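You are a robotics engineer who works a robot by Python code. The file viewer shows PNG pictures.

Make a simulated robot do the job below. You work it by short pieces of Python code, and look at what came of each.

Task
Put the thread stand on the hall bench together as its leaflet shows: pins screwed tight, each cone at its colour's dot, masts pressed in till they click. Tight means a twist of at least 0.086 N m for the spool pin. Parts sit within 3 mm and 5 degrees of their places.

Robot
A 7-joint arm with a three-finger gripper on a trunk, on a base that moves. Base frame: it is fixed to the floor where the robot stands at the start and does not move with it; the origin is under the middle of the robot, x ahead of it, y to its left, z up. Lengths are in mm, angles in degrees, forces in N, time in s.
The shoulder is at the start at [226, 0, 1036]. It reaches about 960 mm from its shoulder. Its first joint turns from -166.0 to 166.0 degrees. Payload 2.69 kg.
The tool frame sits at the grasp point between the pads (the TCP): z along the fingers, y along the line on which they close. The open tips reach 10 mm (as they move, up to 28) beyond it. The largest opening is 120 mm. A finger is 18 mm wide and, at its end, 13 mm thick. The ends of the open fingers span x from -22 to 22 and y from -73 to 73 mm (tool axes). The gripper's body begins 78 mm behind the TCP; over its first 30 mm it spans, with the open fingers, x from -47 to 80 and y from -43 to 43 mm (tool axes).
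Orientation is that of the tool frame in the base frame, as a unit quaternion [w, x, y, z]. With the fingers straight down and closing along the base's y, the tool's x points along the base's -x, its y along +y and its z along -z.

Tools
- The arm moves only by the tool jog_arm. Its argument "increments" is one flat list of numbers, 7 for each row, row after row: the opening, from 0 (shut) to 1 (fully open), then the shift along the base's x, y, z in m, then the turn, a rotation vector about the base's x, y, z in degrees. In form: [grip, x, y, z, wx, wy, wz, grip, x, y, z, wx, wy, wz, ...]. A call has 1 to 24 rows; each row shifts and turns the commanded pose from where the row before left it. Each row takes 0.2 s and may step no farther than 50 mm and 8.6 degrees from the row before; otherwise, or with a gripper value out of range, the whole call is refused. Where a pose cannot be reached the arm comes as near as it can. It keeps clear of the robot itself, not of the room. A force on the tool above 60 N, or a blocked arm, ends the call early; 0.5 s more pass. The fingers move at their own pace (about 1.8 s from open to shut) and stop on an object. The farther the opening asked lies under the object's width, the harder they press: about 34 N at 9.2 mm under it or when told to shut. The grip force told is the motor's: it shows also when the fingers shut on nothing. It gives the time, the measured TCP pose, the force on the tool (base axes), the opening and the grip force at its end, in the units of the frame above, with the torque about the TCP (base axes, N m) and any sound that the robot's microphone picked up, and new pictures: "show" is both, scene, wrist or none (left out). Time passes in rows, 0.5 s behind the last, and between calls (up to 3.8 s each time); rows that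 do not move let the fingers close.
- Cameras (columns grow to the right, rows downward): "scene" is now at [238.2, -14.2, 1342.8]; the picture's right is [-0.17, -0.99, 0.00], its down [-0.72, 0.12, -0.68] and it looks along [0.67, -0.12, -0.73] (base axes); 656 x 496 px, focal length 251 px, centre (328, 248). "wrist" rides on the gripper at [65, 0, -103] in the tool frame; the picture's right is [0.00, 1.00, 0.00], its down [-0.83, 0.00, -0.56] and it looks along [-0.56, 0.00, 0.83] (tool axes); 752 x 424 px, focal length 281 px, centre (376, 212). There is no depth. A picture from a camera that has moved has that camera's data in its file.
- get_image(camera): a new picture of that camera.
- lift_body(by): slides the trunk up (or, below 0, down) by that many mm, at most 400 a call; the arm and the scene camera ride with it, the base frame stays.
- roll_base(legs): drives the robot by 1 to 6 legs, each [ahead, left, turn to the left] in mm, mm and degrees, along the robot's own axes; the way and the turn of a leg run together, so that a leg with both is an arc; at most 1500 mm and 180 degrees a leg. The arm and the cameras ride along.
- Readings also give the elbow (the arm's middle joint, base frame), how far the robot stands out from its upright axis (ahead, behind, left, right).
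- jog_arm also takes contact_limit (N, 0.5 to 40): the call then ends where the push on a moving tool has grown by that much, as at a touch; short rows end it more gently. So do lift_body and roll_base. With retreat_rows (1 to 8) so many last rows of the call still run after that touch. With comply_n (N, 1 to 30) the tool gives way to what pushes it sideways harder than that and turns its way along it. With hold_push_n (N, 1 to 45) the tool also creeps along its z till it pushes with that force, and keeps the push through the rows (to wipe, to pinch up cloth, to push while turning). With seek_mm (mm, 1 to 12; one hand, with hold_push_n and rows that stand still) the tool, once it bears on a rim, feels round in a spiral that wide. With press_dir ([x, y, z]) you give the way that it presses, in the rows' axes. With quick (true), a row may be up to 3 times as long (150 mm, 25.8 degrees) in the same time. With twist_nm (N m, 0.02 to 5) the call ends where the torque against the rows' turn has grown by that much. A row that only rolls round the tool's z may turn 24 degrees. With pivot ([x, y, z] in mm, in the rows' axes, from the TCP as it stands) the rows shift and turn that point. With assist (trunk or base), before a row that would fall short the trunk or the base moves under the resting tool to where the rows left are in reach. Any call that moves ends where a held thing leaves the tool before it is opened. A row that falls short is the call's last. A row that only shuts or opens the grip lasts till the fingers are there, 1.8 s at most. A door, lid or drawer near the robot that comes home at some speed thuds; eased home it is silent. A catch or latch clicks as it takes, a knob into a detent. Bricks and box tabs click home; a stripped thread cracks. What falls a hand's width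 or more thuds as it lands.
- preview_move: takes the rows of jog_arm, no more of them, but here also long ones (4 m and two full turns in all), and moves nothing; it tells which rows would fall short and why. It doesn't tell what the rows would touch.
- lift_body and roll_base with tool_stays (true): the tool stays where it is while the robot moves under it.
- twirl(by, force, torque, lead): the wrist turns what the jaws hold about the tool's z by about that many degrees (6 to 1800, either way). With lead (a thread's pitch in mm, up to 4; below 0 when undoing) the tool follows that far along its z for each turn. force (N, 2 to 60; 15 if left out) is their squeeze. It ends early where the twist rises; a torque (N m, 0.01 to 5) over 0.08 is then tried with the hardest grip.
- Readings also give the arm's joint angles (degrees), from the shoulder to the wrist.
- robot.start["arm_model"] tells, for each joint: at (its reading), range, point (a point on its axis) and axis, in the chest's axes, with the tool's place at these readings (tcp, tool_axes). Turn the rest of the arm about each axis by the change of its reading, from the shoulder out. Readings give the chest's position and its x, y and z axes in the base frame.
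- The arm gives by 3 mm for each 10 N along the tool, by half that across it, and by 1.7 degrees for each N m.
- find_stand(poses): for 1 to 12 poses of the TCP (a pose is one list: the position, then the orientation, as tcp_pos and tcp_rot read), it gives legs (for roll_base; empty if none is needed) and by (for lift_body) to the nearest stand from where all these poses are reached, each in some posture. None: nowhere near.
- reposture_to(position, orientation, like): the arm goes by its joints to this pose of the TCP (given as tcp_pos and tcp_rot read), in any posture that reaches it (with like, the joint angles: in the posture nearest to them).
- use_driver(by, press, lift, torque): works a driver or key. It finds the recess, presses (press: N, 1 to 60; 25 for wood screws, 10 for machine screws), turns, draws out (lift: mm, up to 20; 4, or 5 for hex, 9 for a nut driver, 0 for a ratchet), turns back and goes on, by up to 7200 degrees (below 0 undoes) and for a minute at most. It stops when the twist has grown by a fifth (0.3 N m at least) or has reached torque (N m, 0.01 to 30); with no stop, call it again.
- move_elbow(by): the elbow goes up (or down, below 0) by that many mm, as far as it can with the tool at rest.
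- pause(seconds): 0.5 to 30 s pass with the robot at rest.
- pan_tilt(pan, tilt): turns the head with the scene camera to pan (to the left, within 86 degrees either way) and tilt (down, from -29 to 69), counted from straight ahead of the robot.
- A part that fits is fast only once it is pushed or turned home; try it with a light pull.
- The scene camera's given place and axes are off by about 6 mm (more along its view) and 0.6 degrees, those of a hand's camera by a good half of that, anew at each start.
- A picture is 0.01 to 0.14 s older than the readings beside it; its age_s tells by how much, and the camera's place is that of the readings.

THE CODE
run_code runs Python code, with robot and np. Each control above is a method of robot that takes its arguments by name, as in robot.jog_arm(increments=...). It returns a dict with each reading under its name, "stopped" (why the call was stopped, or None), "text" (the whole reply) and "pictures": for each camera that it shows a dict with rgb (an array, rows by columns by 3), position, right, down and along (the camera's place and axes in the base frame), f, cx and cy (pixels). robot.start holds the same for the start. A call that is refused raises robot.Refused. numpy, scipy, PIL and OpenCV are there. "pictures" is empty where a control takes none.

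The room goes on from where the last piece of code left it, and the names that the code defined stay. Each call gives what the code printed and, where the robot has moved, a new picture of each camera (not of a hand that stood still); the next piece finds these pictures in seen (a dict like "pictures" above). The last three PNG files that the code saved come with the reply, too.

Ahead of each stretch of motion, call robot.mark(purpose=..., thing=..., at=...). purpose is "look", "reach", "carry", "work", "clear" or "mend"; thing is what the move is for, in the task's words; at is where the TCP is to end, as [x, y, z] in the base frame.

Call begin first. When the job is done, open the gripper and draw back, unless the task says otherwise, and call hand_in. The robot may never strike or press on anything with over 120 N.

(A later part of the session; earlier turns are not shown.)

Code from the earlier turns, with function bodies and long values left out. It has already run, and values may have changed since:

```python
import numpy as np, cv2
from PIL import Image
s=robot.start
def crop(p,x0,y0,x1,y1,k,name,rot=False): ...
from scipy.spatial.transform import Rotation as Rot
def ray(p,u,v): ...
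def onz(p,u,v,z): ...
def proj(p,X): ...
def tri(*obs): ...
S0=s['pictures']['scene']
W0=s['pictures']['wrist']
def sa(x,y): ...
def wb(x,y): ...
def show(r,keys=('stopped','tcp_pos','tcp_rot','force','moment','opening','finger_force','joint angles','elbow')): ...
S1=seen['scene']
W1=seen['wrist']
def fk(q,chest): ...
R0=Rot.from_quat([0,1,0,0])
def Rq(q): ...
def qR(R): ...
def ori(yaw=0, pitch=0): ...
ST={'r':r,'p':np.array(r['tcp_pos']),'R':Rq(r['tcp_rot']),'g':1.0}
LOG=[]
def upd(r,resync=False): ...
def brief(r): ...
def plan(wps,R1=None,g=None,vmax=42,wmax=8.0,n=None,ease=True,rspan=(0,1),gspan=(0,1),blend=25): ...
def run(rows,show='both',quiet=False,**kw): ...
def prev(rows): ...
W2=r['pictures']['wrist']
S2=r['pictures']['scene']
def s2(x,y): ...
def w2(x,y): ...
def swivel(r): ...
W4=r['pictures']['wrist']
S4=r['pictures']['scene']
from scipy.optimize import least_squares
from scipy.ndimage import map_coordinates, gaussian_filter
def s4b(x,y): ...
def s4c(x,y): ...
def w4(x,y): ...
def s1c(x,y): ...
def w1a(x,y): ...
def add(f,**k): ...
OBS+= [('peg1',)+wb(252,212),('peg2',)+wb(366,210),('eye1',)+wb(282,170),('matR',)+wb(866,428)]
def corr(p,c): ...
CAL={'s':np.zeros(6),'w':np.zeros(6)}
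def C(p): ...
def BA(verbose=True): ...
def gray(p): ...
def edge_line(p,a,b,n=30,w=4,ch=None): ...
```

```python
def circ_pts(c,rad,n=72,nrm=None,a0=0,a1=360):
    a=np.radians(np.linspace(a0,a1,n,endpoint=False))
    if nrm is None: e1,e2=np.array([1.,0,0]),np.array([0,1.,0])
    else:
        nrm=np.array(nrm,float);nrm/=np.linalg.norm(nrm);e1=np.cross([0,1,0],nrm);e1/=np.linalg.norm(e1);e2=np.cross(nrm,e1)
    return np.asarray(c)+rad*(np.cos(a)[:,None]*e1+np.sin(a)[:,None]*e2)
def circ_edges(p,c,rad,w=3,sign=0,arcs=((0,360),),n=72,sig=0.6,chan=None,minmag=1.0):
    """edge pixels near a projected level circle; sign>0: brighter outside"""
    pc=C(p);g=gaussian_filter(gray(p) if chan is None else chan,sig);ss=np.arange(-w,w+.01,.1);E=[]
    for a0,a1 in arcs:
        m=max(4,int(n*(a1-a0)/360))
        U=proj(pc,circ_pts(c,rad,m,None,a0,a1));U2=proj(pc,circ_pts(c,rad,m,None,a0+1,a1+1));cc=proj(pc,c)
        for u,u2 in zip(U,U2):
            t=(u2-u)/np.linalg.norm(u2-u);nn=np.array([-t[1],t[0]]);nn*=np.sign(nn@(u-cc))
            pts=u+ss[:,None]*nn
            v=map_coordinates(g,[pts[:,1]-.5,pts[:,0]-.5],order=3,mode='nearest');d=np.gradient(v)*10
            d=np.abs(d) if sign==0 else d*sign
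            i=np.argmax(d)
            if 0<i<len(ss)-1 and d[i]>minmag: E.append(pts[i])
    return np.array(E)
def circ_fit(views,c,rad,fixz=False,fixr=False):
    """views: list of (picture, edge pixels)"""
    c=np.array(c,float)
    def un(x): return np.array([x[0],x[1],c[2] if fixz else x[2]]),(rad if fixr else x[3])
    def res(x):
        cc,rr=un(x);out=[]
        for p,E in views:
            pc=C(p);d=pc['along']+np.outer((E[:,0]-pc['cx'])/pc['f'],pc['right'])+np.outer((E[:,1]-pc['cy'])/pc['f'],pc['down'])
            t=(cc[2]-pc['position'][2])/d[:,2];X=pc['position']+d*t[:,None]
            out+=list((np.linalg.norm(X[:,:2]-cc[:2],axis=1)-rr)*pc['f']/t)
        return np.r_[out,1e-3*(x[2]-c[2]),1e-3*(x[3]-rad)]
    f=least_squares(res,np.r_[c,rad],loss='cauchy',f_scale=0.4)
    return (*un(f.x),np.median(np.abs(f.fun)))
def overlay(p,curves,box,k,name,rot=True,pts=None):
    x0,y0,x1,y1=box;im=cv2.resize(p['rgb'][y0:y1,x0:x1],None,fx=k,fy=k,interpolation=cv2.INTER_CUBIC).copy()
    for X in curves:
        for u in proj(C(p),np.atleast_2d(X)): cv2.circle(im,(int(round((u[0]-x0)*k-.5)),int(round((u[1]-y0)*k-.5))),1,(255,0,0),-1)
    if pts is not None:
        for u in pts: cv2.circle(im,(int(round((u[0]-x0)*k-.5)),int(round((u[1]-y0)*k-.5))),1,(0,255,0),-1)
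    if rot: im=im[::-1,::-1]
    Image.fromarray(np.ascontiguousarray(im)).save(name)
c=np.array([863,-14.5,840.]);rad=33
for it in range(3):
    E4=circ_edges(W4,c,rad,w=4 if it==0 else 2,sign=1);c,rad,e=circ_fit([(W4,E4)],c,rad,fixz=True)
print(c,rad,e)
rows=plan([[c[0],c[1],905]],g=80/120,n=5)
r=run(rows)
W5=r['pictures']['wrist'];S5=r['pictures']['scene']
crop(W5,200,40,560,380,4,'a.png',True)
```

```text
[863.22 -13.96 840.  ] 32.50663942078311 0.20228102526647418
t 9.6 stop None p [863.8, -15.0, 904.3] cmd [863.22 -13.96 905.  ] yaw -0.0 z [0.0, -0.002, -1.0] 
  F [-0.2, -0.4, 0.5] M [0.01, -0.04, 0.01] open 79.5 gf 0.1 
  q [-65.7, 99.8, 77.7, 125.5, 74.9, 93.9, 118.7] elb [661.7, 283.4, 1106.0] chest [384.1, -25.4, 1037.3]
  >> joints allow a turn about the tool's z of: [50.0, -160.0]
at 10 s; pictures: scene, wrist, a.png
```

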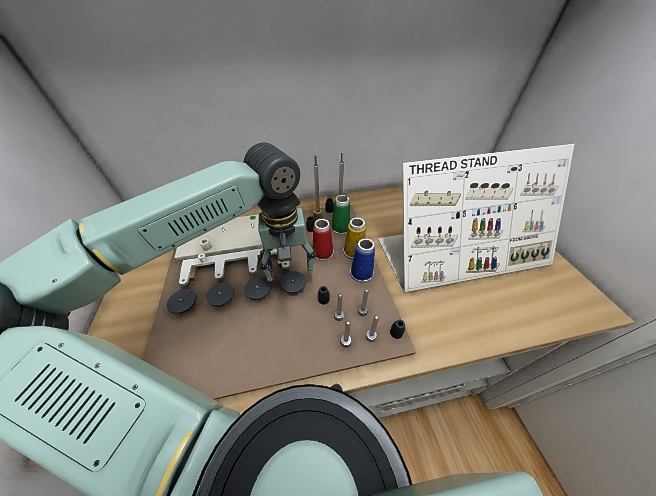

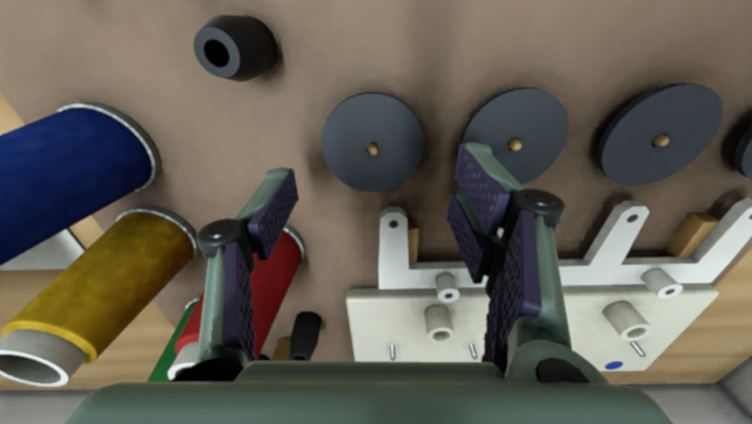

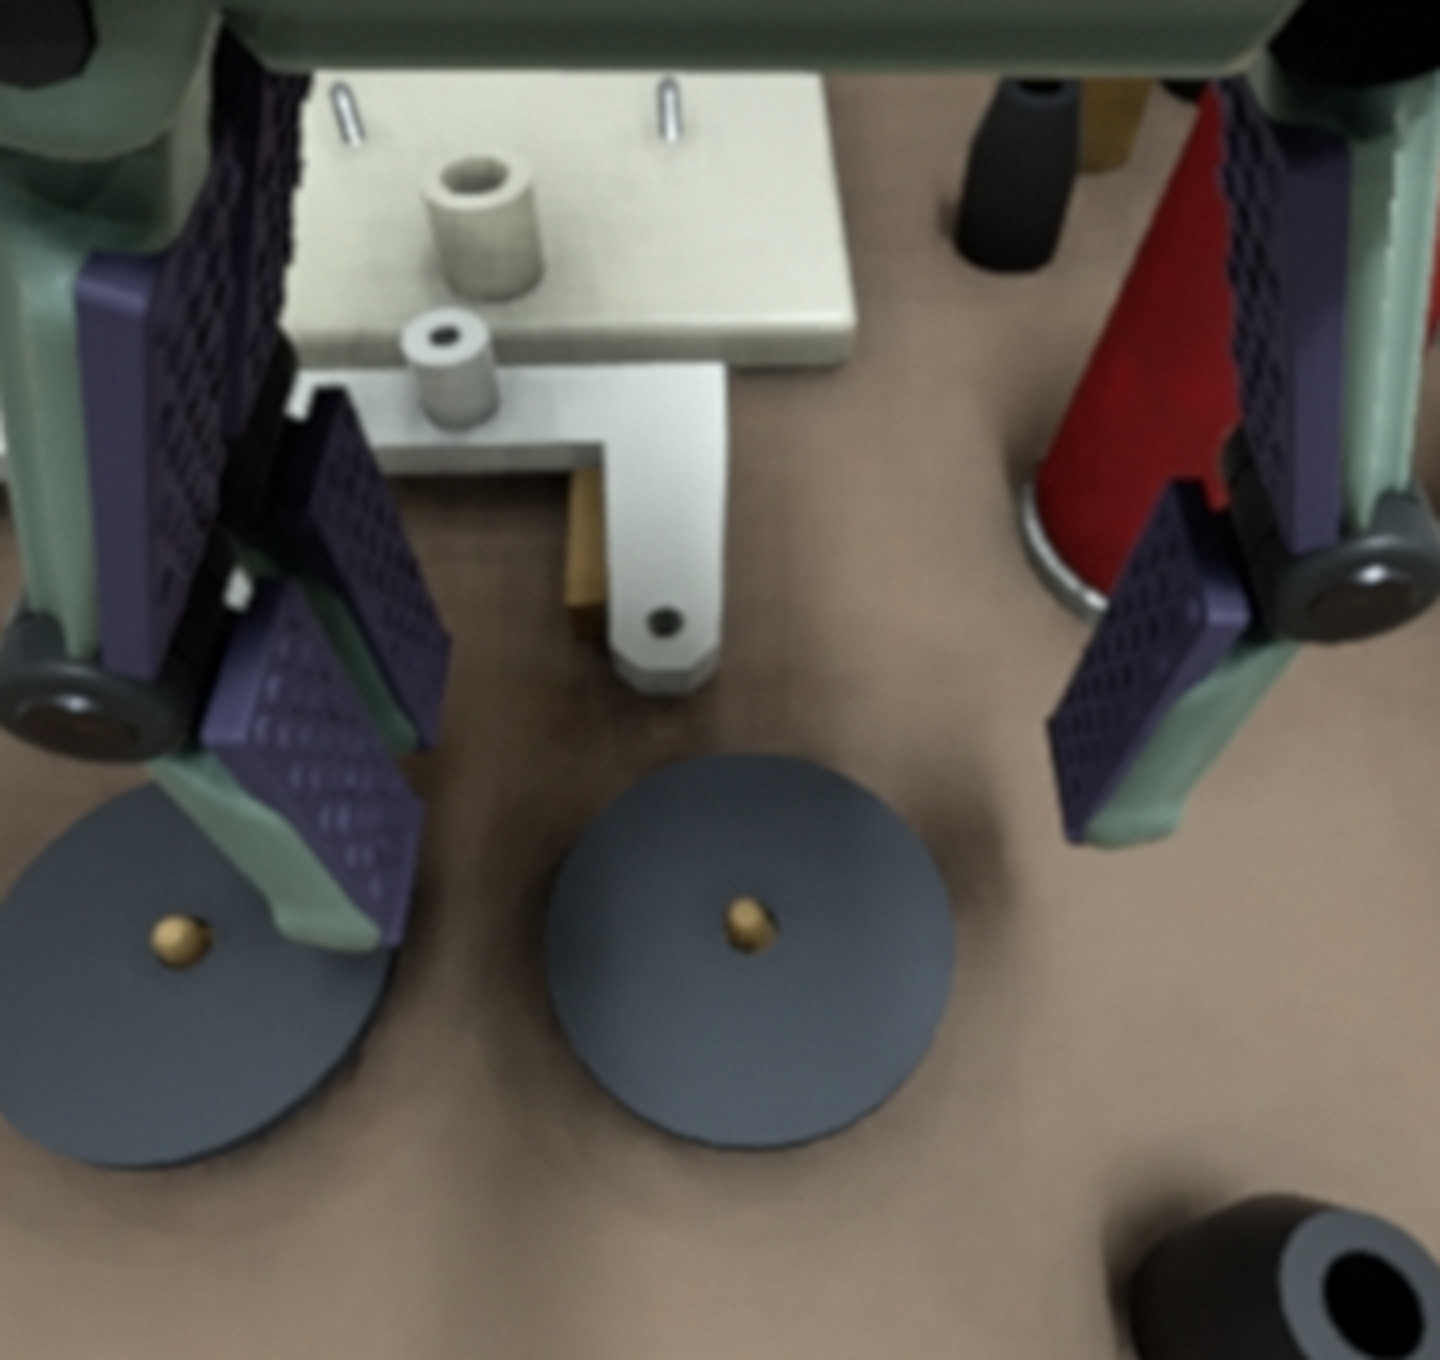

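```python
for L in LOG:
    X,M,_,_=fk(L['joint angles'],np.array(L['chest position']))
    print(L['tcp_pos'],X,X-L['tcp_pos'],L['tcp_rot'],L['chest position'],L['robot x, y, heading'])
for p in (S1,S2,S4,S5,W2,W4,W5): print(p['position'],np.round(p['along'],4).tolist(),np.round(p['right'],4).tolist(),p['age_s'])
for it in range(2):
    E5=circ_edges(W5,c,rad,w=4 if it==0 else 2,sign=1);c5,r5,e=circ_fit([(W5,E5)],c,rad,fixz=True);c,rad=c5,r5
print(c5,r5,e)
print(circ_fit([(W4,E4),(W5,E5)],c,rad))
def w5(x,y):return (W5,560-x/4,380-y/4)
# finger tips in the tool frame
def toolcam(p,r):
    R=Rq(r['tcp_rot']).as_matrix();q=dict(p)
    q['position']=R.T@(p['position']-r['tcp_pos'])
    for k in('right','down','along'): q[k]=R.T@p[k]
    return q
TC=toolcam(W5,r);print(TC['position'],TC['right'],TC['down'],TC['along'])
TC0=toolcam(W0,s);print(TC0['position'],TC0['right'],TC0['down'],TC0['along'])
def ony(p,u,v,y):
    o,d=ray(p,u,v);return o+d*(y-o[1])/d[1]
for xy,y in (((1047,722),-39.75),((1065,842),-39.75),((451,635),39.75),((432,750),39.75),((423,800),39.75),((400,945),39.75)):
    print(ony(TC,*w5(*xy)[1:],y))
for xy,y in (((1238,662),-59.9),((1274,790),-59.9),((272,578),59.9),((236,692),59.9),((220,748),59.9),((178,895),59.9)):
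    print(ony(TC,*w4(*xy)[1:],y))
```

```text
[689.3, -170.1, 1029.1] [ 688.58 -170.39 1028.53] [-0.72 -0.29 -0.57] [0.0, 0.0, 1.0, -0.001] [383.5, 50.0, 1036.0] [258.9, 46.9, 0.2]
[690.0, -167.9, 1030.5] [ 689.32 -170.05 1030.55] [-0.68 -2.15  0.05] [0.0, 0.0, 1.0, 0.0] [384.2, -25.0, 1037.3] [262.7, -23.6, -0.2]
[813.5, -20.1, 950.8] [814.47 -22.59 951.02] [ 0.97 -2.49  0.22] [-0.001, 0.0, 1.0, -0.001] [384.1, -25.4, 1037.3] [262.7, -23.8, -0.2]
[863.8, -15.0, 904.3] [863.   -16.64 905.71] [-0.8  -1.64  1.41] [0.0, 0.0, 1.0, -0.001] [384.1, -25.4, 1037.3] [262.7, -23.8, -0.2]
[ 496.8   36.2 1342.6] [0.6693, -0.1155, -0.734] [-0.1701, -0.9854, 0.0] 0.038
[ 496.9   36.3 1343.6] [0.6697, -0.1156, -0.7336] [-0.1701, -0.9854, -0.0001] 0.025
[ 496.4  -37.8 1343.5] [0.6697, -0.1155, -0.7336] [-0.1701, -0.9854, -0.0001] 0.04
[ 496.4  -37.7 1343.5] [0.6697, -0.1156, -0.7335] [-0.17, -0.9854, 0.0] 0.034
[ 624.7 -169.6 1131.5] [0.556, 0.0002, -0.8311] [-0.0035, 1.0, -0.0021] 0.038
[ 750.2  -19.7 1053.8] [0.5545, 0.0021, -0.8321] [-0.0047, 1.0, -0.0006] 0.053
[ 798.1  -13.5 1007.6] [0.5569, 0.0, -0.8306] [-0.0037, 1.0, -0.0024] 0.047
[862.44 -14.44 840.  ] 32.11797726930818 0.21371614047532483
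(array([861.72, -14.18, 842.39]), np.float64(31.896776226686022), np.float64(0.3090592913544422))
[  65.7     1.29 -103.3 ] [0. 1. 0.] [-0.83  0.   -0.56] [-0.56  0.    0.83]
[  64.9   -0.7 -103. ] [0.01 1.   0.  ] [-0.83  0.01 -0.56] [-0.56  0.    0.83]
[-12.06 -39.75  24.35]
[  4.78 -39.75  25.55]
[-22.21  39.75  19.14]
[-4.83 39.75 19.74]
[ 2.23 39.75 19.69]
[20.23 39.75 20.69]
[-12.19 -59.9   10.31]
[  5.21 -59.9   10.72]
[-22.65  59.9    7.59]
[-5.3  59.9   7.14]
[ 2.14 59.9   7.29]
[19.67 59.9   7.67]
at 10 s; pictures: none, as the robot has not moved
```

```python
an=np.radians(33.8)
MN=np.array([[0,1,0],[-np.cos(an),0,-np.sin(an)],[-np.sin(an),0,np.cos(an)]]).T  # columns right,down,along in tool
PN=np.array([65,0,-103.])
STAND0=1   # first LOG index at the present stand
def fk_off():
    d=[np.array(L['tcp_pos'])-fk(L['joint angles'],np.array([0,0,0.]))[0] for L in LOG[STAND0:] if abs(L['chest position'][2]-1037)<3]
    return np.mean(d,0)
def pose(r,pic=None,usefk=True):
    """fused TCP pose from the reading, the hand camera's reading and the joints"""
    Rs=[Rq(r['tcp_rot'])];w=[1.];ps=[np.array(r['tcp_pos'])];wp=[1.]
    pic=pic if pic is not None else r.get('pictures',{}).get('wrist')
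    if usefk and abs(r['chest position'][2]-1037)<3:
        X,M,_,_=fk(r['joint angles'],fk_off());ps.append(X);wp.append(2.0);Rs.append(Rot.from_matrix(M));w.append(1.5)
    if pic is not None:
        raw=pic.get('raw',pic)
        Rc=Rot.from_matrix(np.array([raw['right'],raw['down'],raw['along']]).T@MN.T);Rs.append(Rc);w.append(1.)
    R=Rot.concatenate(Rs).mean(w)
    if pic is not None: ps.append(raw['position']-R.apply(PN));wp.append(1.)
    return np.average(ps,0,wp),R
def setcam(pic,p,R):
    if 'raw' not in pic: pic['raw']={k:np.array(pic[k]) for k in('position','right','down','along')}
    pic['tcp']=np.array(p);pic['R']=R;pic['position']=p+R.apply(PN);pic['right'],pic['down'],pic['along']=(R.as_matrix()@MN).T
    return pic
def W(r):
    pic=r['pictures']['wrist'];return setcam(pic,*pose(r,pic))
setcam(W0,*pose(s,W0,False));setcam(W2,*pose(LOG[0],W2,False));setcam(W4,*pose(LOG[2],W4));setcam(W5,*pose(LOG[3],W5))
setcam(W1,np.array([591.3,-367.0,1107.7]),R0)
print(W2['tcp'],W4['tcp'],W5['tcp'])
add(w5,sock2=(474,175),boss2=(445,335),eye4=(665,622),peg4=(744,913),peg3=(174,934),h1=(1372,1302))
OBS+=[('dotB',W5,614,365.7),('eye3',W5,632.3,218),('peg2',W5,664,141.5),('boss1',W5,670.5,291),('sock1',W5,636.5,331.5)]
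TOOLOBS=[]  # (x, y, opening key, u, v)
for (xy,x,y) in (((1047,722),-8.6,-39.75),((1065,842),8.6,-39.75),((451,635),-21.2,39.75),((432,750),-3.8,39.75),((423,800),3.8,39.75),((400,945),21.2,39.75)):
    TOOLOBS.append((x,y,1,*w5(*xy)[1:]))
for (xy,x,y) in (((1238,662),-8.6,-59.9),((1274,790),8.6,-59.9),((272,578),-21.2,59.9),((236,692),-3.8,59.9),((220,748),3.8,59.9),((178,895),21.2,59.9)):
    TOOLOBS.append((x,y,0,*w4(*xy)[1:]))
TCAM=dict(position=PN,right=MN[:,0],down=MN[:,1],along=MN[:,2],f=281.2,cx=376.,cy=212.)
TOOLPT=[] # (point in tool frame, u, v, sigma)
def BA(verbose=True,only=None):
    names=sorted({o[0] for o in OBS});names=[n for n in names if sum(o[0]==n for o in OBS)>1]
    ob=[o for o in OBS if o[0] in names]
    pics=[];[pics.append(o[1]) for o in ob if not any(o[1] is q for q in pics)]
    X0=np.array([tri(*[(C(o[1]),o[2],o[3]) for o in ob if o[0]==n])[0] for n in names])
    npc=len(pics);k0=14+6*npc
    grp=[[ (names.index(o[0]),o[2],o[3],o[4] if len(o)>4 else 0.35) for o in ob if o[1] is p] for p in pics]
    grp=[np.array(g) for g in grp]
    def res(x):
        cs,cw=x[:6],x[6:12];X=x[k0:].reshape(-1,3);out=[]
        for j,p in enumerate(pics):
            e=x[14+6*j:20+6*j];g=grp[j]
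            q=corr(p,(cw if p['cx']==376 else cs)+e)
            out+=list(((proj(q,X[g[:,0].astype(int)])-g[:,1:3])/g[:,3:4]).ravel())
        tc=corr(TCAM,cw)
        for (a,b,k,u,v) in TOOLOBS: out+=list((proj(tc,[a,b,x[12+k]])-[u,v])/0.6)
        for (X_,u,v,sg) in TOOLPT: out+=list((proj(tc,X_)-[u,v])/sg)
        out+=[(x[12]-9.7)/0.7]
        out+=list(cs/[4,4,6,.4,.4,.4])+list(cw/[2,2,3,.25,.25,.25])
        for j,p in enumerate(pics):
            e=x[14+6*j:20+6*j]
            out+=list(e/([.45,.45,.45,.07,.07,.07] if p['cx']==376 else [.8,.8,.8,.04,.04,.04]))
        return np.array(out)
    f=least_squares(res,np.r_[CAL['s'],CAL['w'],9.7,23,np.zeros(6*npc),X0.ravel()],loss='soft_l1',f_scale=1.5)
    CAL['s'],CAL['w']=f.x[:6],f.x[6:12]
    sd=np.sqrt(np.diag(np.linalg.inv(f.jac.T@f.jac)))
    P={n:f.x[k0+3*i:k0+3+3*i] for i,n in enumerate(names)}
    if verbose:
        print('scene',CAL['s'],sd[:6]);print('wrist',CAL['w'],sd[6:12],'tips',f.x[12:14]);print('rms',np.sqrt(np.mean(f.fun**2)),'cam in tool',corr(TCAM,CAL['w'])['position'])
        for i,n in enumerate(names):
            if only is None or n in only: print(n,P[n],sd[k0+3*i:k0+3+3*i])
        k=0
        for j,p in enumerate(pics):
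            for g in grp[j]:
                if np.abs(f.fun[k:k+2]).max()>2.8: print('out',names[int(g[0])],p['cx'],p['position'],f.fun[k:k+2])
                k+=2
    return P
P=BA()
print(circ_fit([(W4,E4),(W5,E5)],c,rad))
```

```text
[ 689.49 -169.9  1028.8 ] [814.46 -20.15 950.6 ] [863.36 -14.4  904.82]
scene [ 3.52 -2.47 -3.   -0.25 -0.14  0.15] [1.59 1.59 1.23 0.15 0.14 0.1 ]
wrist [ 0.84 -3.5  -1.39 -0.31 -0.03 -0.17] [0.29 0.48 0.61 0.12 0.1  0.09] tips [ 9.68 23.03]
rms 7.455796468610803 cam in tool [  68.68    0.84 -102.2 ]
blu [ 865.41 -191.28  935.15] [1.   0.47 1.15]
boss1 [960.83 206.25 865.68] [1.23 1.35 1.36]
boss2 [967.83  41.98 865.5 ] [1.79 0.77 1.71]
dotB [1112.88  252.73  842.65] [2.19 1.72 1.72]
dotG [1115.9    87.33  844.13] [2.77 1.12 2.02]
dotR [1115.11  170.22  842.59] [6.55 2.05 4.99]
dotY [1119.38    5.64  843.64] [2.66 0.78 1.97]
eye1 [902.67 244.95 849.1 ] [1.5  1.33 1.63]
eye2 [906.69 162.92 848.87] [1.24 1.07 1.48]
eye3 [843.49  64.26 936.63] [1.09 1.57 1.62]
eye4 [912.89  -1.23 848.23] [1.1  0.49 1.49]
grn [1039.34 -173.23  935.22] [5.44 1.71 3.89]
h1 [806.4  -82.51 868.62] [0.48 0.43 1.01]
h2 [ 699.51 -223.25  868.87] [0.64 0.48 1.26]
h3 [1066.3   -86.07  861.27] [6.07 1.43 3.99]
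h4 [1121.79 -152.59  877.6 ] [13.73  3.38 10.37]
m1base [1099.12 -112.3   854.14] [3.4  0.79 2.52]
m1sh [1093.79 -111.56 1010.73] [9.35 1.44 4.78]
m1top [1099.34 -111.33 1036.78] [9.87 1.49 4.63]
m2sh [1096.59 -180.74 1009.46] [9.51 2.29 4.88]
m2top [1112.94 -184.28 1031.64] [10.23  2.42  4.8 ]
matR [ 653.05 -248.16  823.26] [0.64 0.52 1.12]
peg1 [849.64 240.1  846.25] [0.81 1.14 1.3 ]
peg2 [852.6  154.93 846.76] [0.68 0.85 1.18]
peg3 [855.94  69.7  846.43] [0.77 0.78 1.52]
peg4 [859.89 -15.15 844.99] [0.73 0.44 1.33]
pinA [ 756.74 -110.24  915.09] [0.42 0.41 0.91]
pinB [ 758.21 -164.62  916.14] [0.45 0.47 0.92]
pinC [ 697.38 -111.87  915.52] [0.65 0.49 1.49]
pinD [ 699.59 -166.79  913.85] [0.8  0.45 1.87]
red [ 951.32 -103.79  934.54] [1.05 0.51 1.09]
sock1 [1011.89  207.14  866.23] [1.44 1.27 1.39]
sock2 [1019.25   42.82  866.61] [2.19 0.8  1.73]
yel [ 940.67 -190.07  934.83] [1.24 0.53 1.24]
out eye3 376.0 [ 749.66  -20.07 1053.72] [135.04  17.97]
out eye3 328.0 [ 496.8   36.2 1342.6] [10.31 -8.61]
out eye3 328.0 [ 238.2  -14.2 1342.8] [ -0.88 -33.2 ]
(array([859.89, -15.36, 838.58]), np.float64(32.65265380733975), np.float64(0.26899215200385795))
at 10 s; pictures: none, as the robot has not moved
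```

```python
OBS=[(('eye2',)+o[1:] if (o[0]=='eye3' and o[1] is W5) else o) for o in OBS]
P=BA()
cd,rd,e=circ_fit([(W4,E4),(W5,E5)],c,rad);print(cd,rd,e)
DISC=[np.array([849.6,240.1,cd[2]]),np.array([852.6,155,cd[2]]),np.array([856,69.7,cd[2]]),cd]
overlay(W5,[circ_pts(DISC[1],rd),circ_pts(DISC[1]-[0,0,5],rd)],(585,70,735,200),8,'a.png')
crop(W5,585,70,735,200,8,'b.png',True)
overlay(S0,[circ_pts(d,rd,36) for d in DISC]+[circ_pts(d-[0,0,5],rd,18) for d in DISC],(190,195,310,245),12,'c.png',rot=False)
```

```text
scene [ 2.96 -1.86 -2.89 -0.22 -0.1   0.14] [1.58 1.56 1.22 0.14 0.14 0.1 ]
wrist [ 0.83 -3.35 -1.38 -0.24 -0.03 -0.16] [0.28 0.47 0.61 0.12 0.1  0.09] tips [ 9.67 23.04]
rms 0.5190858440204092 cam in tool [  68.55    0.83 -102.28]
blu [ 865.45 -191.32  934.81] [0.98 0.46 1.14]
boss1 [960.91 206.33 865.54] [1.23 1.36 1.37]
boss2 [968.09  42.09 865.05] [1.78 0.75 1.7 ]
dotB [1113.22  252.92  841.95] [2.13 1.67 1.65]
dotG [1116.36   87.5   843.41] [2.75 1.09 1.99]
dotR [1115.69  170.43  841.81] [6.54 2.02 4.98]
dotY [1119.89    5.71  842.88] [2.65 0.76 1.94]
eye1 [902.52 244.98 848.86] [1.47 1.31 1.63]
eye2 [906.46 162.96 848.34] [0.89 1.   1.29]
eye3 [909.43  81.   848.75] [1.69 1.01 2.14]
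eye4 [913.13  -1.14 847.7 ] [1.07 0.47 1.48]
grn [1039.58 -173.3   934.85] [5.44 1.71 3.88]
h1 [806.28 -82.54 868.63] [0.46 0.42 1.01]
h2 [ 699.42 -223.23  868.61] [0.62 0.47 1.25]
h3 [1067.65  -86.36  859.92] [6.13 1.43 4.02]
h4 [1121.64 -152.61  877.58] [13.73  3.39 10.35]
m1base [1099.66 -112.38  853.39] [3.4  0.77 2.51]
m1sh [1094.5  -111.57 1010.17] [9.35 1.44 4.76]
m1top [1100.12 -111.34 1036.23] [9.87 1.49 4.62]
m2sh [1097.29 -180.85 1008.95] [9.52 2.3  4.86]
m2top [1113.71 -184.4  1031.14] [10.23  2.42  4.78]
matR [ 652.88 -248.12  823.08] [0.61 0.51 1.12]
peg1 [849.55 240.18 845.96] [0.8  1.11 1.31]
peg2 [852.5  154.96 846.85] [0.65 0.83 1.19]
peg3 [856.02  70.02 846.05] [0.75 0.74 1.52]
peg4 [859.98 -15.09 844.52] [0.72 0.42 1.34]
pinA [ 756.72 -110.23  914.89] [0.41 0.4  0.92]
pinB [ 758.23 -164.62  915.83] [0.44 0.46 0.93]
pinC [ 697.42 -111.76  915.1 ] [0.64 0.48 1.49]
pinD [ 699.65 -166.77  913.31] [0.79 0.45 1.88]
red [ 951.33 -103.83  934.11] [1.05 0.5  1.09]
sock1 [1012.03  207.26  865.87] [1.42 1.25 1.37]
sock2 [1019.36   42.86  866.22] [2.15 0.77 1.71]
yel [ 940.79 -190.13  934.42] [1.22 0.52 1.22]
[859.94 -15.36 838.24] 32.696736441137936 0.26015678278211457
at 10 s; pictures: a.png, b.png, c.png
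```

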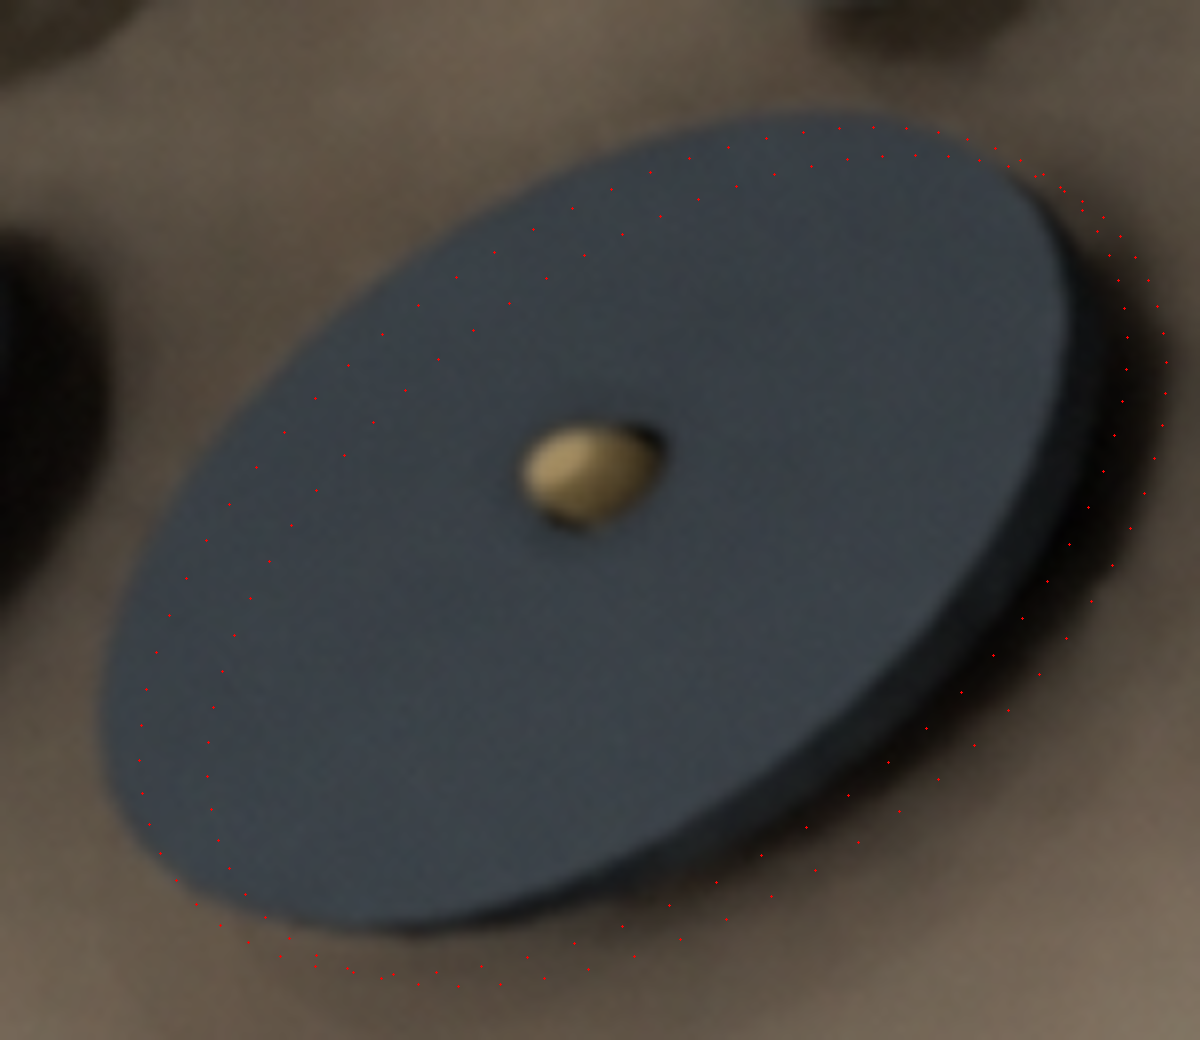

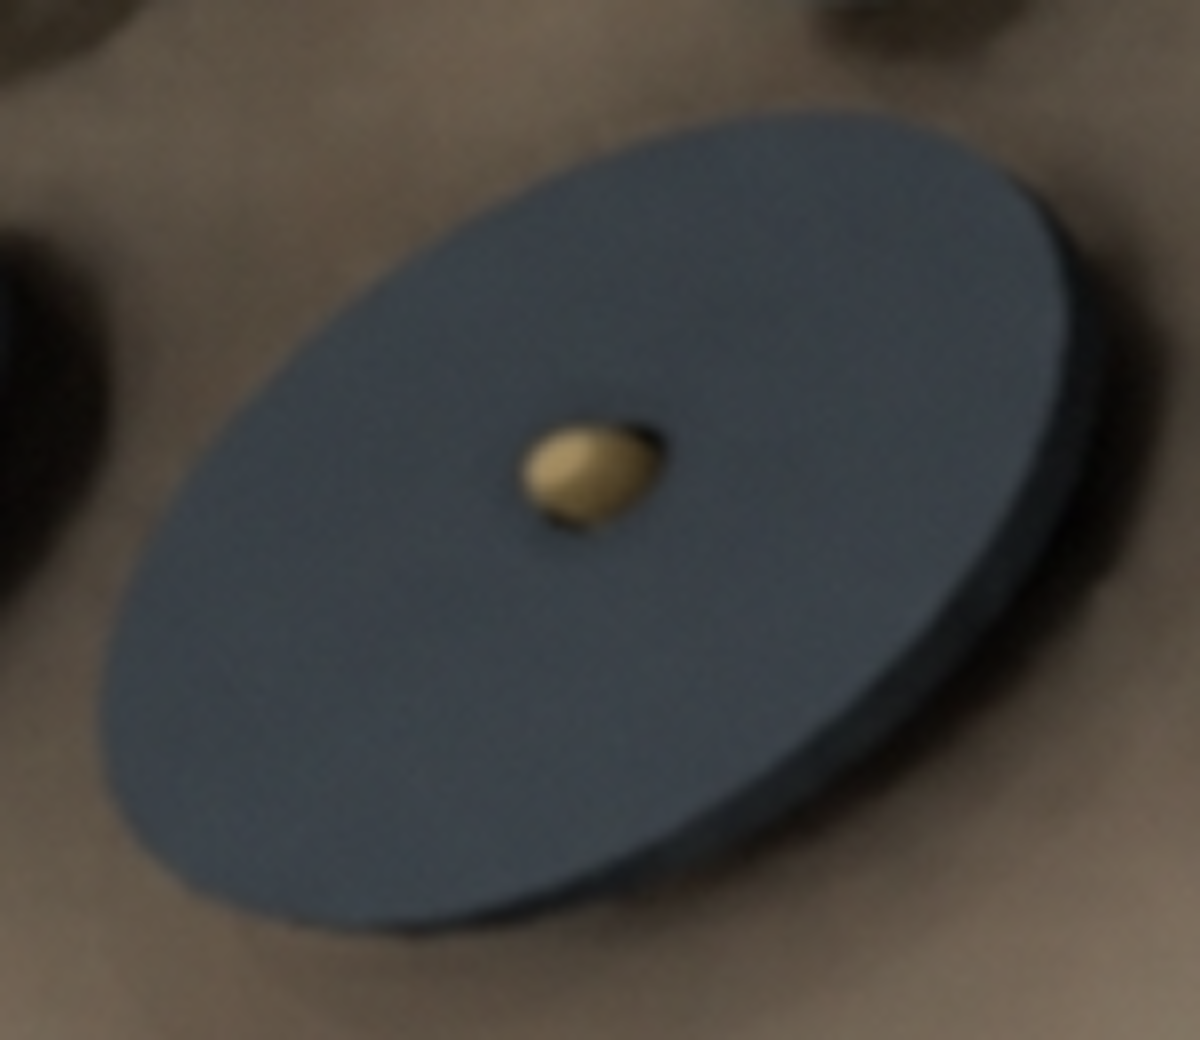

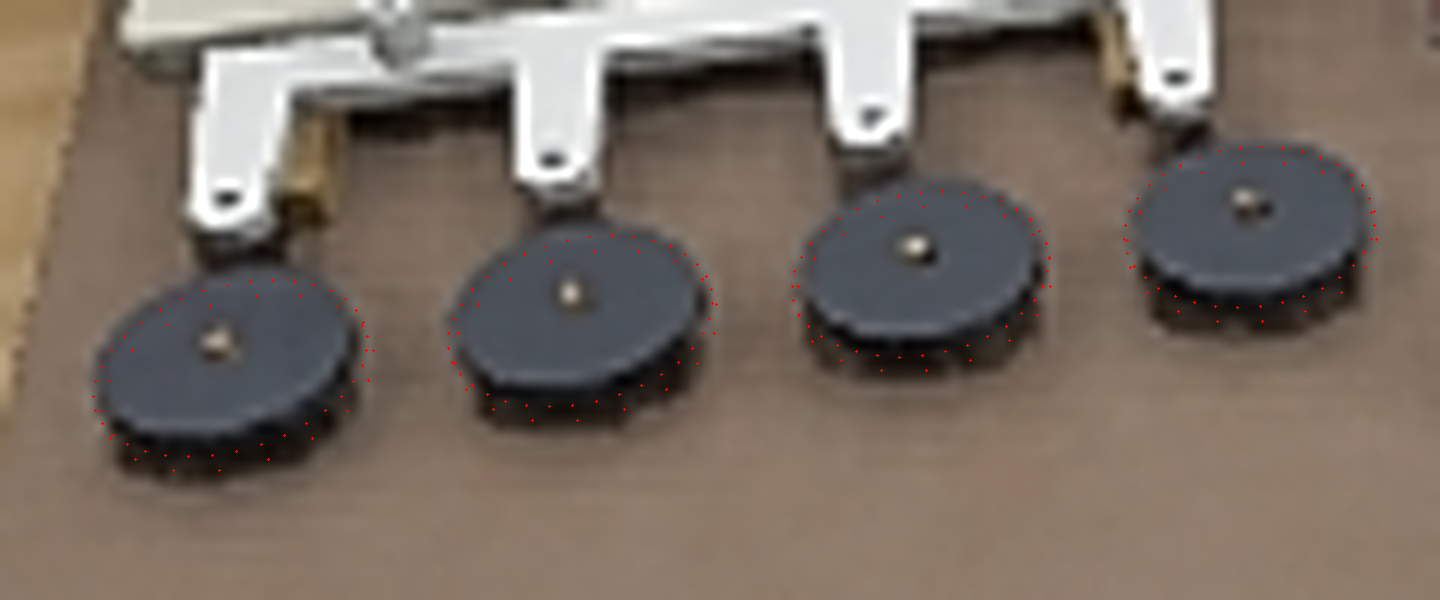

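```python
def tipz(o): 
    sn=(o/2-14.7)/65;return 28-65*(1-np.sqrt(1-sn*sn))
def sync(r):
    ST['p'],ST['R']=pose(r)
def hold(g,n=1): return np.array([[g,0,0,0,0,0,0]]*n,float)
cd,rd,e=circ_fit([(W5,E5)],[860,-15,841.3],32,fixz=True);print(cd,rd)
ST['p']=W5['tcp'].copy();ST['R']=ori(0)
rows=plan([[cd[0],cd[1],885],[cd[0],cd[1],861]],g=72/120,n=5,gspan=(0,0.4),blend=10)
robot.mark(purpose="reach",thing="first disc",at=[cd[0],cd[1],861])
r=run(rows)
W6=W(r);print(W6['tcp'])
crop(W6,250,60,510,300,5,'a.png',True)
crop(r['pictures']['scene'],250,240,330,305,12,'b.png')
```

```text
[858.66 -15.56 841.3 ] 31.961190338364375
t 10.9 stop None p [856.7, -16.0, 860.9] cmd [858.66 -15.56 861.  ] yaw -0.1 z [-0.0, -0.002, -1.0] 
  F [-0.5, 0.0, 0.2] M [0.01, 0.02, -0.02] open 71.8 gf 0.1 
  q [-66.0, 97.0, 83.3, 128.2, 80.4, 90.8, 117.4] elb [660.8, 287.9, 1083.8] chest [384.2, -25.3, 1037.3]
  >> joints allow a turn about the tool's z of: [50.0, -290.0]
[857.34 -16.01 860.74]
at 11 s; pictures: scene, wrist, a.png, b.png
```

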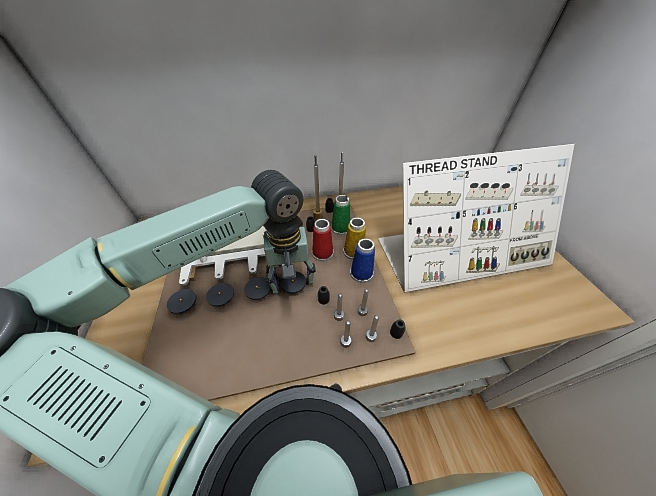

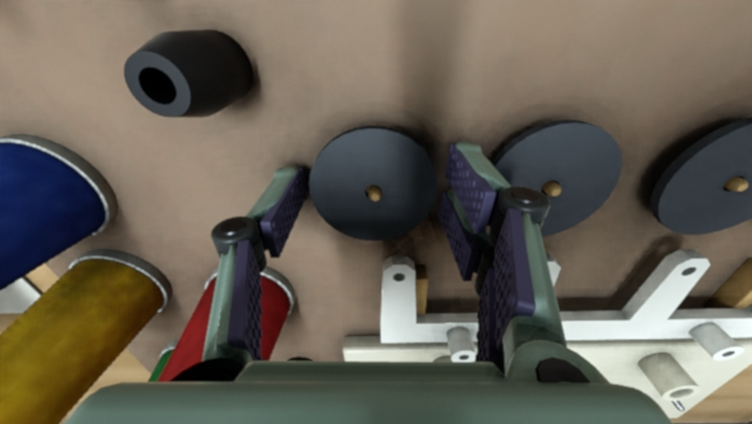

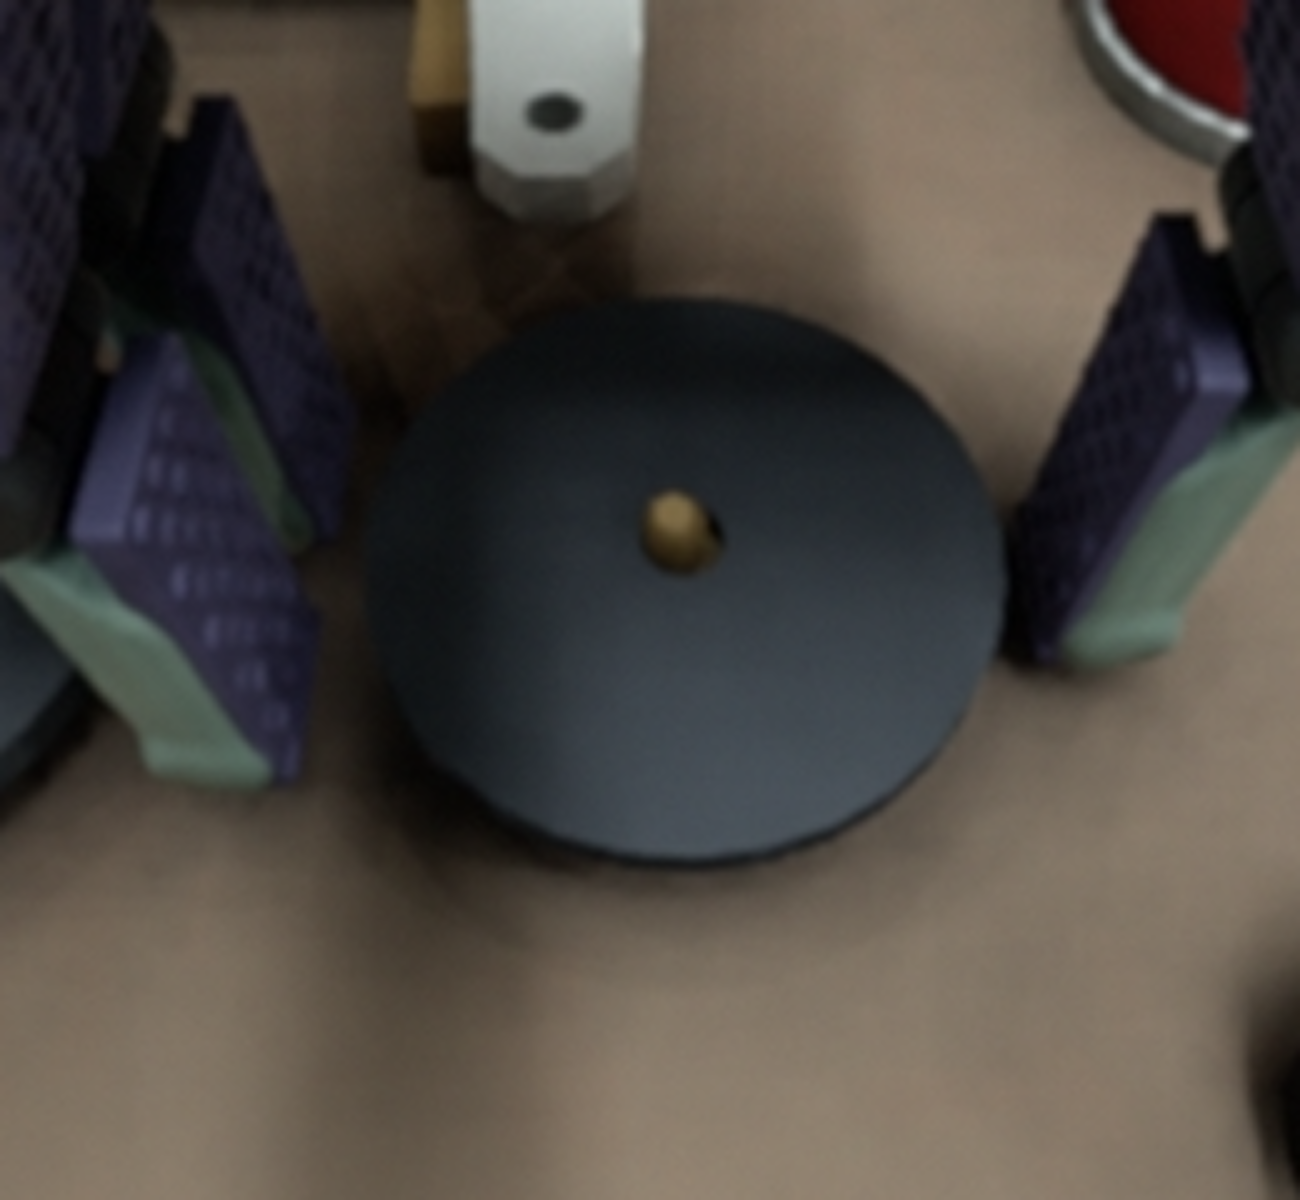

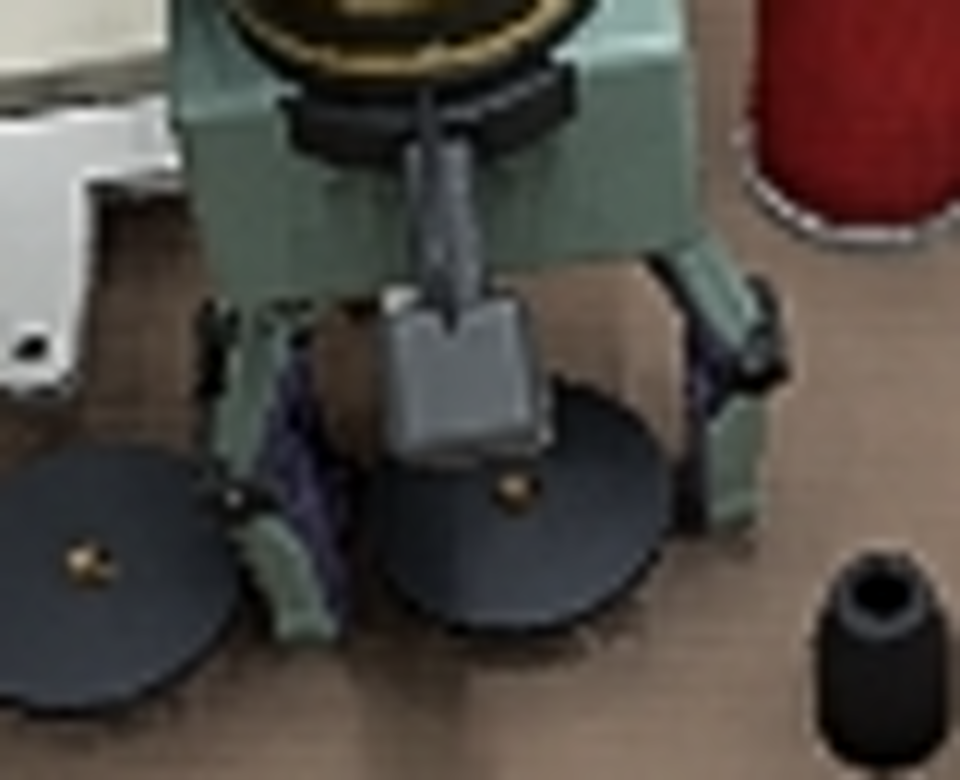

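```python
for it in range(2):
    E6=circ_edges(W6,cd,32,w=3,sign=1,arcs=((-100,100),));c6,r6,e=circ_fit([(W6,E6)],cd,32,fixz=True)
print(c6,r6,e)
E6=circ_edges(W6,c6,r6,w=2.5,sign=1,arcs=((-110,110),))
print(circ_fit([(W5,E5),(W6,E6)],cd,32))
print(circ_fit([(W6,E6)],cd,32,fixr=True),circ_fit([(W5,E5)],cd,32,fixr=True))
overlay(W6,[circ_pts(c6,r6),circ_pts(c6-[0,0,4],r6)],(290,110,460,260),7,'a.png',pts=E6)
```

```text
[858.38 -16.26 841.3 ] 32.087059348845386 0.13719118710261927
(array([858.4 , -15.8 , 841.82]), np.float64(31.826244383147507), np.float64(0.26395015936671196))
(array([859.87, -16.51, 839.64]), 32, np.float64(0.11815518728418908)) (array([858.73, -15.56, 841.1 ]), 32, np.float64(0.209073782422518))
at 11 s; pictures: a.png
```

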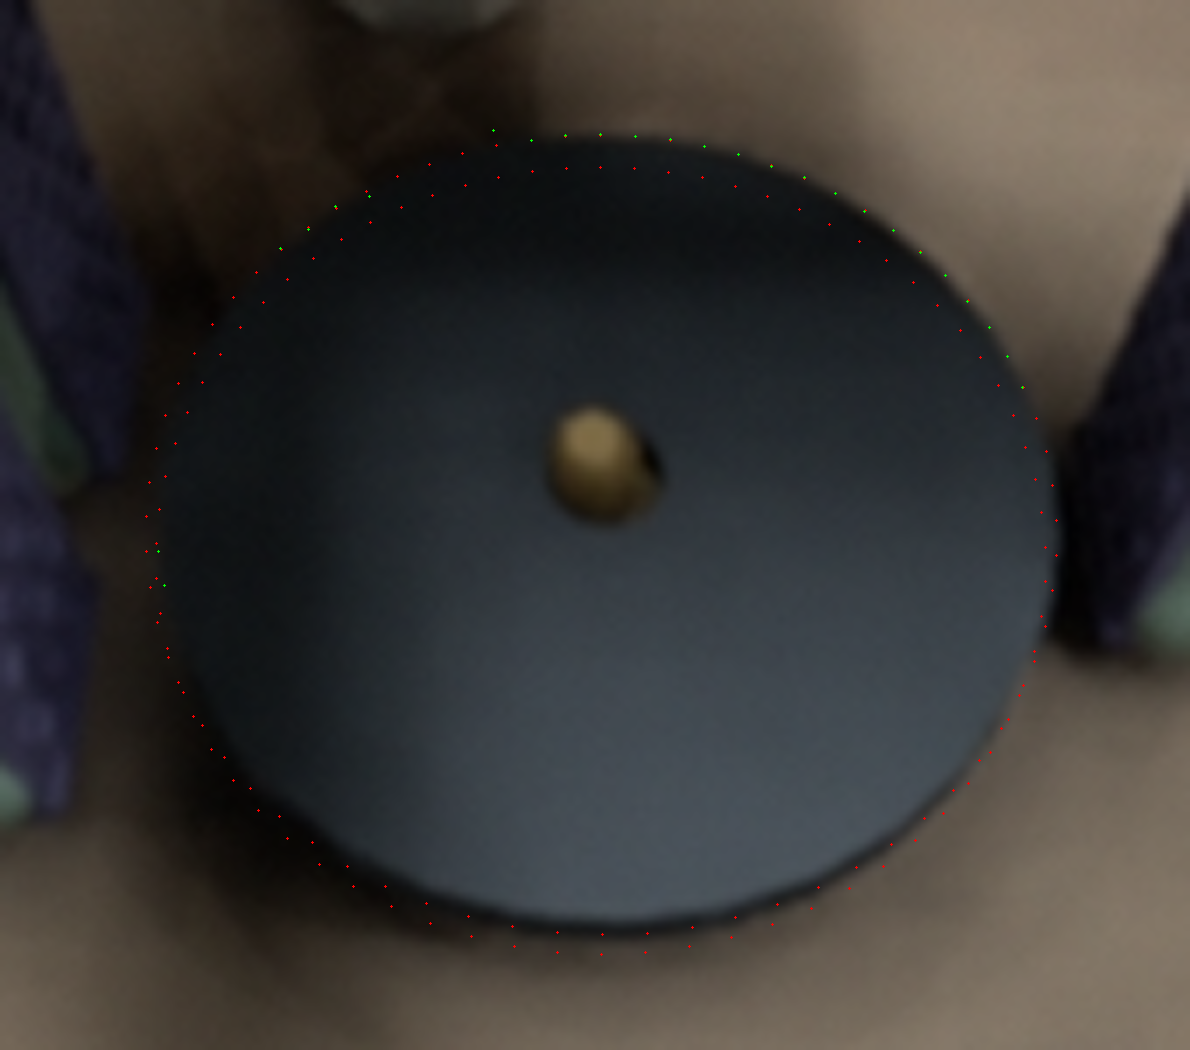

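```python
r=run(hold(56/120,2),show=None)
if 58<r['opening']<66:
    robot.mark(purpose="carry",thing="first disc",at=[1080,5,865])
    rows=plan([[859,-15.5,912],[940,3,915],[1035,5,905]],vmax=36,blend=30)
    print(len(rows),prev(rows))
    r=run(rows)
    W7=W(r);print(W7['tcp'])
    crop(W7,200,60,560,380,4,'a.png',True)
```

```text
t 12.3 stop None p [856.7, -16.0, 861.0] cmd [858.66 -15.56 861.  ] yaw -0.0 z [0.002, -0.002, -1.0] 
  F [-0.3, -0.3, -0.7] M [0.0, 0.01, 0.01] open 60.9 gf 14.8 
  q [-66.1, 97.0, 83.3, 128.2, 80.4, 90.8, 117.4] elb [660.8, 287.9, 1083.8] chest [384.2, -25.4, 1037.3]
  >> mean force: [0.08, -0.03, 0.33]
  >> joints allow a turn about the tool's z of: [50.0, -290.0]
8 every row is in reach
t 14.3 stop None p [1033.7, 5.3, 904.7] cmd [1035.    5.  905.] yaw -0.1 z [0.0, 0.0, -1.0] 
  F [-0.4, -0.3, 0.3] M [-0.03, -0.03, 0.0] open 60.9 gf 14.8 
  q [-48.6, 99.3, 84.3, 89.8, 80.6, 95.5, 137.9] elb [744.3, 220.2, 1098.6] chest [384.2, -25.4, 1037.3]
  >> joints allow a turn about the tool's z of: [30.0, -320.0]
[1033.67    4.72  904.68]
at 14 s; pictures: scene, wrist, a.png
```

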